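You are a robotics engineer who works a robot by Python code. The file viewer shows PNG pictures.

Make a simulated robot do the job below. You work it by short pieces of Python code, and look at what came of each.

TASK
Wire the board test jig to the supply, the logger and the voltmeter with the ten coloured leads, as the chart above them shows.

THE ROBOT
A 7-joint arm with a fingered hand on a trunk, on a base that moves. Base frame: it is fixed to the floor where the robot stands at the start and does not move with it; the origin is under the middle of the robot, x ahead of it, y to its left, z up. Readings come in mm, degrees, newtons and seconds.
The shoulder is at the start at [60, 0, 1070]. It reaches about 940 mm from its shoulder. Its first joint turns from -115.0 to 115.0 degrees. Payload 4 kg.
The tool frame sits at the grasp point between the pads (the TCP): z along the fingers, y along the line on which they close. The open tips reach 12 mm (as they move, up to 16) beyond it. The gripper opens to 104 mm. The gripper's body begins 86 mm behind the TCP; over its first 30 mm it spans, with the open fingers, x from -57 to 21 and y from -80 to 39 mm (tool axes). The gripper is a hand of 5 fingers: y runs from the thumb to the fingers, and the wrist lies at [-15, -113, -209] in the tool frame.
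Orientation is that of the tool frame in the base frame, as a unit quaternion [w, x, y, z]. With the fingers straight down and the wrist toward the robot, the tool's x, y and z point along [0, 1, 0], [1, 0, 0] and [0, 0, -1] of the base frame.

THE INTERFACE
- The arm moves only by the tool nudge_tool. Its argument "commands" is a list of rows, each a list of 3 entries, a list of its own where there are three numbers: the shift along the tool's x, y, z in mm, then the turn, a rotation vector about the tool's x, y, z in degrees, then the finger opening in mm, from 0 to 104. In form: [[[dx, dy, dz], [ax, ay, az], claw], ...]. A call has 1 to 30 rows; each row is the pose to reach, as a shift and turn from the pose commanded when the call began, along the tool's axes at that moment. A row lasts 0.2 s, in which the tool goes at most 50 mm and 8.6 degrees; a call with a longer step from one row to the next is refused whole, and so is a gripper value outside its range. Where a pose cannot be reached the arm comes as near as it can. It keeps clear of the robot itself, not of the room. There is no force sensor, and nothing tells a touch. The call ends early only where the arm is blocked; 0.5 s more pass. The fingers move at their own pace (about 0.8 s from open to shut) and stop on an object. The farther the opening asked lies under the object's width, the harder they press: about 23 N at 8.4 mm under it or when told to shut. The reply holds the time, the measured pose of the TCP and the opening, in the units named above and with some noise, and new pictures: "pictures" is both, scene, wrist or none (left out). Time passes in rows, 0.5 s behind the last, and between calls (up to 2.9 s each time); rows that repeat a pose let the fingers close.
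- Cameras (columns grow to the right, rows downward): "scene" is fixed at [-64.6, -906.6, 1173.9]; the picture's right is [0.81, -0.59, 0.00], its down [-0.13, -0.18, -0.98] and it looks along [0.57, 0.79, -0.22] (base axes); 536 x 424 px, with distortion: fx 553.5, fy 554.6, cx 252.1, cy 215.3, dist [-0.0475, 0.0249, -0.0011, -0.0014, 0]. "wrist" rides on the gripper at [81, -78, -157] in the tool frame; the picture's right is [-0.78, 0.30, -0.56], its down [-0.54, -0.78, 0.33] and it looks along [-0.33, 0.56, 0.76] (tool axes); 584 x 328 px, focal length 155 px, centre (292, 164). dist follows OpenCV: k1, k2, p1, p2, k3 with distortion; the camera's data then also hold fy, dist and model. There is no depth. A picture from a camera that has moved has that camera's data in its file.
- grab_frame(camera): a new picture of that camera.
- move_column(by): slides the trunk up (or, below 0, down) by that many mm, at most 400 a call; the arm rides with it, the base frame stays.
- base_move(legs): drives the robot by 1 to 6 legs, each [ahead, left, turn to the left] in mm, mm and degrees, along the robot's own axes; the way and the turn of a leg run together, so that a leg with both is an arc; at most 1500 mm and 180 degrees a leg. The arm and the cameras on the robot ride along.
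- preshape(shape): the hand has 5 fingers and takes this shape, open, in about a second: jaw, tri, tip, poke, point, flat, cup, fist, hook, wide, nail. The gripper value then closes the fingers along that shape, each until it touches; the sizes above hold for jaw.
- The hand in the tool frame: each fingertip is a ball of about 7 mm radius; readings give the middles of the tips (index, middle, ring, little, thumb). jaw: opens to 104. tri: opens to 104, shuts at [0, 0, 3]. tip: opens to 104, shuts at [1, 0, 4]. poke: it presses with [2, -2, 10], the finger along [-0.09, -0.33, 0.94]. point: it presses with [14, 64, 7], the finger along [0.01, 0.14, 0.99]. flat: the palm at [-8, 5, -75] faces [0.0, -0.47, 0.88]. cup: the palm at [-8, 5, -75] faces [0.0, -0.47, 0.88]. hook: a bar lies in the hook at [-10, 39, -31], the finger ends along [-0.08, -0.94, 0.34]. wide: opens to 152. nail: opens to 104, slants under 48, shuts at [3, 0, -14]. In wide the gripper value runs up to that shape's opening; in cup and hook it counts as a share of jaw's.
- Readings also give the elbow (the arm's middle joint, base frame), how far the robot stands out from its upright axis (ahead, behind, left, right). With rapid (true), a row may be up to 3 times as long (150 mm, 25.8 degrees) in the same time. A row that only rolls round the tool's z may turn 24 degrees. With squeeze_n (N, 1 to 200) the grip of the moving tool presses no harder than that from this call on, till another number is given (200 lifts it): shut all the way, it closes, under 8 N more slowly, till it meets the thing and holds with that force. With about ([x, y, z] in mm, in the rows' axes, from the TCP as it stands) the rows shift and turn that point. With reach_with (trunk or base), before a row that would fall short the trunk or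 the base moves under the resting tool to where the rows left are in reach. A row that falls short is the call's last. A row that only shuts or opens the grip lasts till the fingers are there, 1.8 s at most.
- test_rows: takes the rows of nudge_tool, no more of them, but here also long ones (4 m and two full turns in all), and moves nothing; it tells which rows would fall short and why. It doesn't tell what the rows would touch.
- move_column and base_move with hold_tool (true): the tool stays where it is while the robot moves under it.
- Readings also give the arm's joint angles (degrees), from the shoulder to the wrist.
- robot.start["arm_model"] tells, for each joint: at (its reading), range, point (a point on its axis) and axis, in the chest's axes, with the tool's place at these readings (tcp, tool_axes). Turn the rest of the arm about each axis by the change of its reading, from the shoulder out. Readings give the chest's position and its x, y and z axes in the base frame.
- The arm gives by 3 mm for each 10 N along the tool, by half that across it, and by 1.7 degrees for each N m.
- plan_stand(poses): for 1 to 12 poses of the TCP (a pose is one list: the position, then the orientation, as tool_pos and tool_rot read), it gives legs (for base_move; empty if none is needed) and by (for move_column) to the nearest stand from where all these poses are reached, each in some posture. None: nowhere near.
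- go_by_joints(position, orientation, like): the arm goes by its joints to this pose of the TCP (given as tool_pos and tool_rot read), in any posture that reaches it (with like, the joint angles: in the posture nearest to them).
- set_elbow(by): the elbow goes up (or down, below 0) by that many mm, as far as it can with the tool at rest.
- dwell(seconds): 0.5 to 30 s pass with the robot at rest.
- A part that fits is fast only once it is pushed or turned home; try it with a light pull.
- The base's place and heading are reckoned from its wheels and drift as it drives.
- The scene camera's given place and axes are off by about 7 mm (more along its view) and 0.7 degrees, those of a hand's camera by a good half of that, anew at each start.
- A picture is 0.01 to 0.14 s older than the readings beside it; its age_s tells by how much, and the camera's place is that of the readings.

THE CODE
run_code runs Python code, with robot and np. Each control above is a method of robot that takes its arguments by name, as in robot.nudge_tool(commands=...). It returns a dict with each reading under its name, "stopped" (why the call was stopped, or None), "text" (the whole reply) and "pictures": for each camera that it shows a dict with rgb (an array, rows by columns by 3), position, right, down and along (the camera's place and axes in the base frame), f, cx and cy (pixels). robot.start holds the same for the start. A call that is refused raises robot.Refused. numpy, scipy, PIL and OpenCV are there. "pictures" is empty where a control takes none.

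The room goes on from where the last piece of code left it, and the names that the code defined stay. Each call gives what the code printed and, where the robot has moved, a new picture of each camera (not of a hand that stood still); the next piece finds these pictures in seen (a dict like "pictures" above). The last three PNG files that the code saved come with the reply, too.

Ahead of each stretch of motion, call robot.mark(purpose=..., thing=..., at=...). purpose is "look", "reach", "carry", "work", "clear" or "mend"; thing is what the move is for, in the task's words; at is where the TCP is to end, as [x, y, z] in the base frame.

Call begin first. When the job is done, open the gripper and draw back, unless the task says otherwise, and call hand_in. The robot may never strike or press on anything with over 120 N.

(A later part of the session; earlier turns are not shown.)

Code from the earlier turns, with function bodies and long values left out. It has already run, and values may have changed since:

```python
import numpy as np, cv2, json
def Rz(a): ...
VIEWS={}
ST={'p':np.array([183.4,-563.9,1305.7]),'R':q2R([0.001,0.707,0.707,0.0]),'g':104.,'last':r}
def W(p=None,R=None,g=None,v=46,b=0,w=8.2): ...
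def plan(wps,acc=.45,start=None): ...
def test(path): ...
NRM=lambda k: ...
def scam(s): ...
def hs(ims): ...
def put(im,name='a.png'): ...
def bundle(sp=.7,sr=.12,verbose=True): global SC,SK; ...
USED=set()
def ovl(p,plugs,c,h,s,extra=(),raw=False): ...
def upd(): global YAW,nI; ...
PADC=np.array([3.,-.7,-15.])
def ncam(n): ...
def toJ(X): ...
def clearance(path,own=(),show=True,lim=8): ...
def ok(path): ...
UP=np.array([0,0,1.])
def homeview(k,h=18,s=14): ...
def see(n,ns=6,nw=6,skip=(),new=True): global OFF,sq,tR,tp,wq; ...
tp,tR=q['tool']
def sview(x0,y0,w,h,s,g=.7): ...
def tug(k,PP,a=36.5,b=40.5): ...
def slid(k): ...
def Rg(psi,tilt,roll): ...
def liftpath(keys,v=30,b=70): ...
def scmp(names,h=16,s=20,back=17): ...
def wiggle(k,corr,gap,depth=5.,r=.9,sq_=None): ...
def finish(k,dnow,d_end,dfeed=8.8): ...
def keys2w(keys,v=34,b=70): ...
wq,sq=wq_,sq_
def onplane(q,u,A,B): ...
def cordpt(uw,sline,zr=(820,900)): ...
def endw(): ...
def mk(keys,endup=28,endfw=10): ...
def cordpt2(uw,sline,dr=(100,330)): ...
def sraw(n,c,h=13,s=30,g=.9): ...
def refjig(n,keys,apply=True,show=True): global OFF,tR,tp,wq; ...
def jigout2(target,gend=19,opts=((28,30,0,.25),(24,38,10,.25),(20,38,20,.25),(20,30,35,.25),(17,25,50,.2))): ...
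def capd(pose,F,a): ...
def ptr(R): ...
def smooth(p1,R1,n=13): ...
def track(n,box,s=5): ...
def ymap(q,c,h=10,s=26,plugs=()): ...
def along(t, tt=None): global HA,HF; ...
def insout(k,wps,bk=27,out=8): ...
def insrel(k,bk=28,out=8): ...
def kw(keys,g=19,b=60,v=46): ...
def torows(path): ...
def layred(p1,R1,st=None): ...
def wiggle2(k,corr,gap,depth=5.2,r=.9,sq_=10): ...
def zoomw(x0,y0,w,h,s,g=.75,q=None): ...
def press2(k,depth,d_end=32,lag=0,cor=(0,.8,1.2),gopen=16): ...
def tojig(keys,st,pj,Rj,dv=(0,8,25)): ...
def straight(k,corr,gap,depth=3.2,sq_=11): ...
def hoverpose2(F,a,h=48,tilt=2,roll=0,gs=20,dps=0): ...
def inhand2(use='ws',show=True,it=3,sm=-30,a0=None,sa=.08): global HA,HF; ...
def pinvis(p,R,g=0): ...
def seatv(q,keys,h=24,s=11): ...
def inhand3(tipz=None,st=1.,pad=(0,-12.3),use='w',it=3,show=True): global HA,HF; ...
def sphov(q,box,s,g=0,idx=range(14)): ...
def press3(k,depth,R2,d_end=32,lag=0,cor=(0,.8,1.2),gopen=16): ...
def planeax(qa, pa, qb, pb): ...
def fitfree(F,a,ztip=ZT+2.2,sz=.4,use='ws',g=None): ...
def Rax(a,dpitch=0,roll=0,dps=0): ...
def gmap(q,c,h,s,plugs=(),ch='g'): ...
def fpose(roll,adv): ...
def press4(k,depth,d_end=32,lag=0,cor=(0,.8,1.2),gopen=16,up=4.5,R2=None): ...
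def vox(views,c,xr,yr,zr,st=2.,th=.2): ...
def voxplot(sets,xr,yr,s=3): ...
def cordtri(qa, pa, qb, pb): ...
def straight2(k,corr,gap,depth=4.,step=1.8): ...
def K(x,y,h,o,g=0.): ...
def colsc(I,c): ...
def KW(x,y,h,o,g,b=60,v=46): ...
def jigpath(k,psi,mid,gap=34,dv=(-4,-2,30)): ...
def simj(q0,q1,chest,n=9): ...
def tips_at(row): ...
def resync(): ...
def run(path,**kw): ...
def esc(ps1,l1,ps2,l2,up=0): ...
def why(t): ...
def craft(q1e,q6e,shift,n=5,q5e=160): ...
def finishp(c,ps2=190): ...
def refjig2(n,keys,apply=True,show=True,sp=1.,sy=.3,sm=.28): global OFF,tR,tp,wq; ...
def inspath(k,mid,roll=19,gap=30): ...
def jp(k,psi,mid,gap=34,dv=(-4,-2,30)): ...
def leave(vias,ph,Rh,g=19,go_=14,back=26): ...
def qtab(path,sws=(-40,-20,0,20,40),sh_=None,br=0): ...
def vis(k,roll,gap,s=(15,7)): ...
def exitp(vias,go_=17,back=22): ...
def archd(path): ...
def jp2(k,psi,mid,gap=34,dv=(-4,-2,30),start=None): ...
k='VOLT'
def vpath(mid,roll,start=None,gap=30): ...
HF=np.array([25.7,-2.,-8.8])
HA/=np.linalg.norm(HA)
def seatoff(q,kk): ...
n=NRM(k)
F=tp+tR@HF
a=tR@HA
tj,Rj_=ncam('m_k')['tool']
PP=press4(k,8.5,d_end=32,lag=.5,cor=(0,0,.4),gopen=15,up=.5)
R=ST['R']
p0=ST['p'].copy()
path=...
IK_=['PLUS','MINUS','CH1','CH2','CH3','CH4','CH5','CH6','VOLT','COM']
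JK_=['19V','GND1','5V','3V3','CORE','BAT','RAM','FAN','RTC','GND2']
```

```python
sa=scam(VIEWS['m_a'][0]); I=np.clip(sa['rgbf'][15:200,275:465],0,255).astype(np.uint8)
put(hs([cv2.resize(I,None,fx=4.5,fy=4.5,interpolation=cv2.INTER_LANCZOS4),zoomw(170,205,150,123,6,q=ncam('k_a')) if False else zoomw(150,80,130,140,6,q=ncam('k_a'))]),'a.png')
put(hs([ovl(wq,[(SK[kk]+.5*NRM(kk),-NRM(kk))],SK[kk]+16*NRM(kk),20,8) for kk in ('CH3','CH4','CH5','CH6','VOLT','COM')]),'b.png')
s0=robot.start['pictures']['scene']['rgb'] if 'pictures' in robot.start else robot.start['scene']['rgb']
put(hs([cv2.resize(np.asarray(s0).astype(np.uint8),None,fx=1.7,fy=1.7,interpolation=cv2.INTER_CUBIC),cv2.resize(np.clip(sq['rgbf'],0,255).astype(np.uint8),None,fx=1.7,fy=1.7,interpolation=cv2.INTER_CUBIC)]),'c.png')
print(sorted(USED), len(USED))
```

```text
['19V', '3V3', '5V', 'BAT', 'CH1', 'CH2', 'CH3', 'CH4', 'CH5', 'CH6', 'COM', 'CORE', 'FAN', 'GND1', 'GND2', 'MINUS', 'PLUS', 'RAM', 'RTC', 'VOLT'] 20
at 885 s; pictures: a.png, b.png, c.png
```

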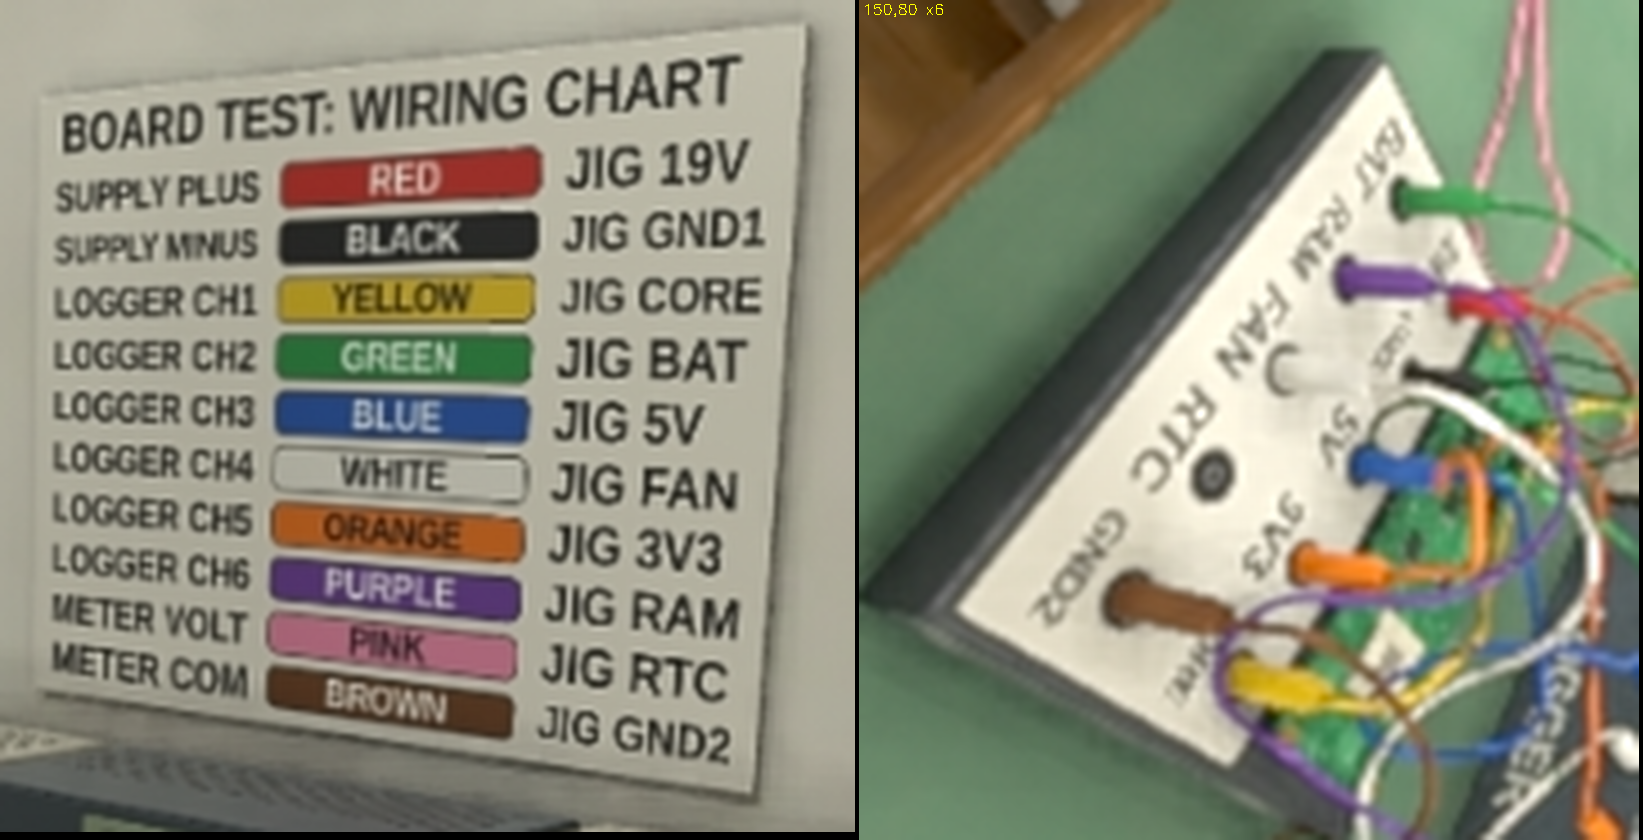

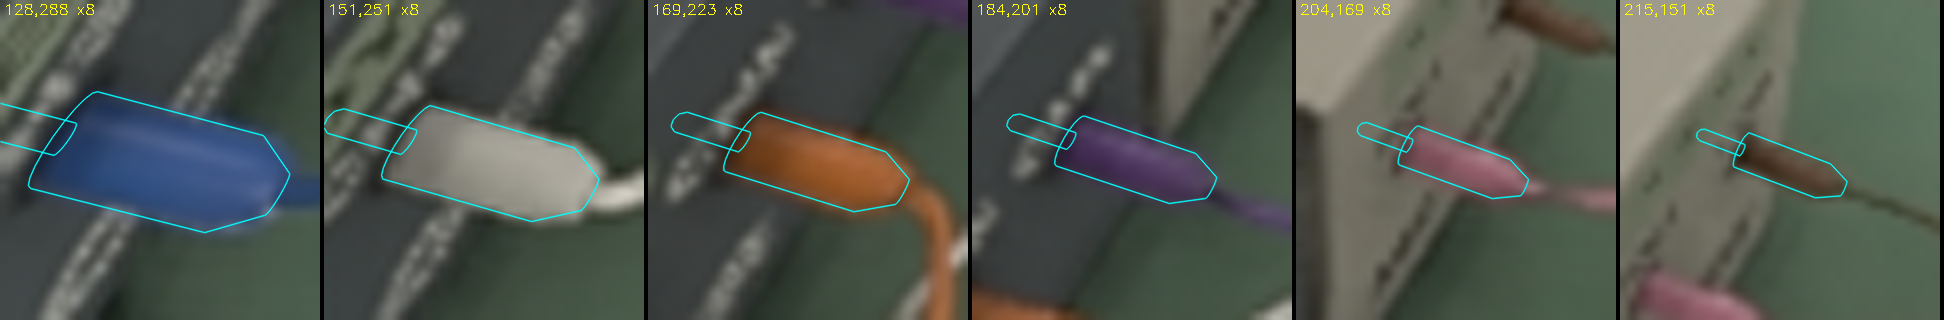

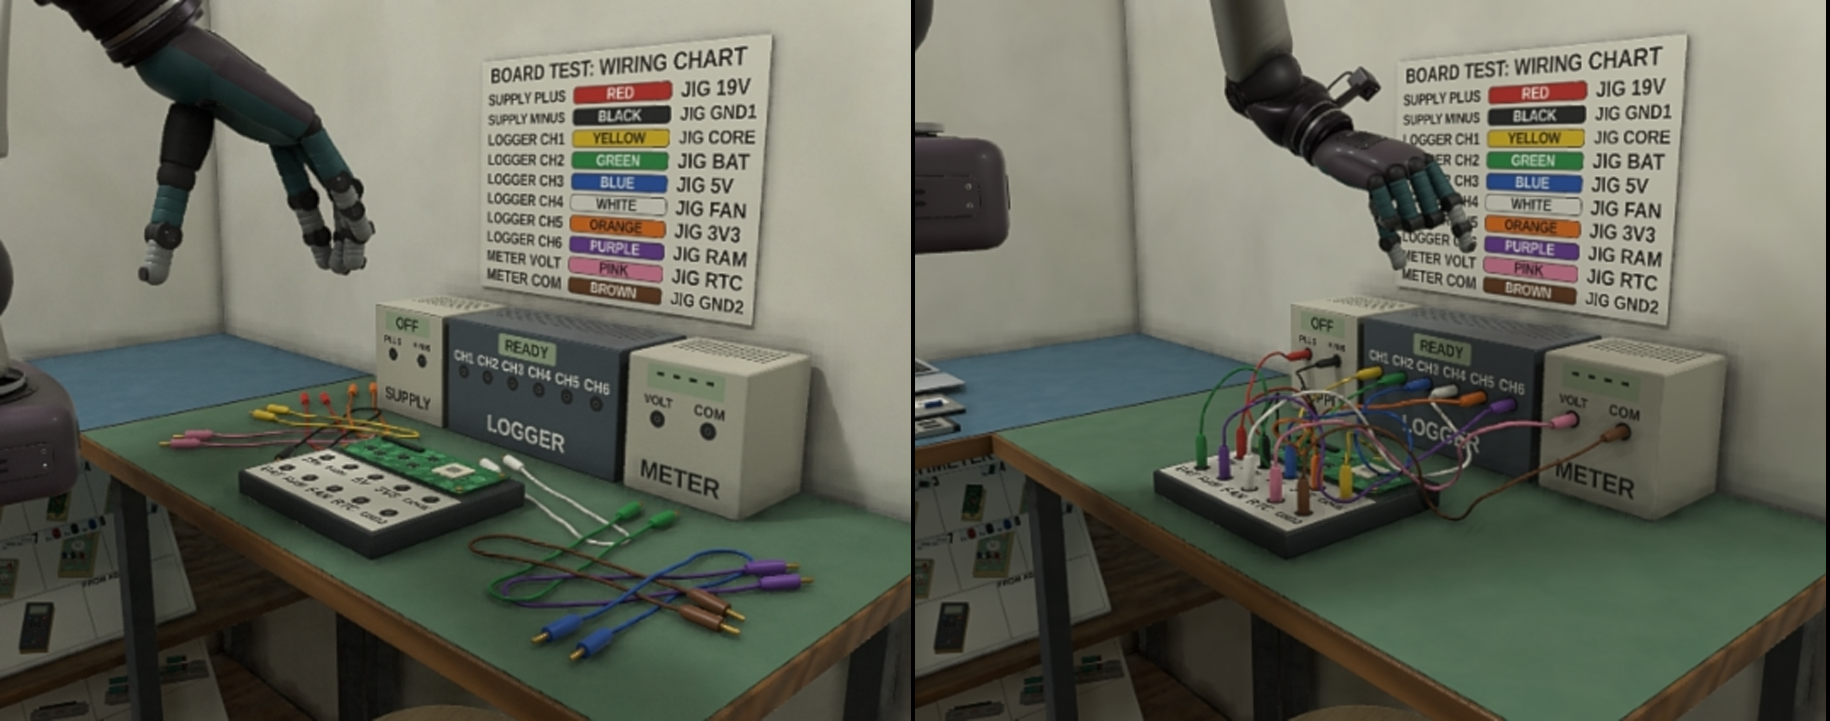

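Request:
hand_in()

```text
Handed in.
```

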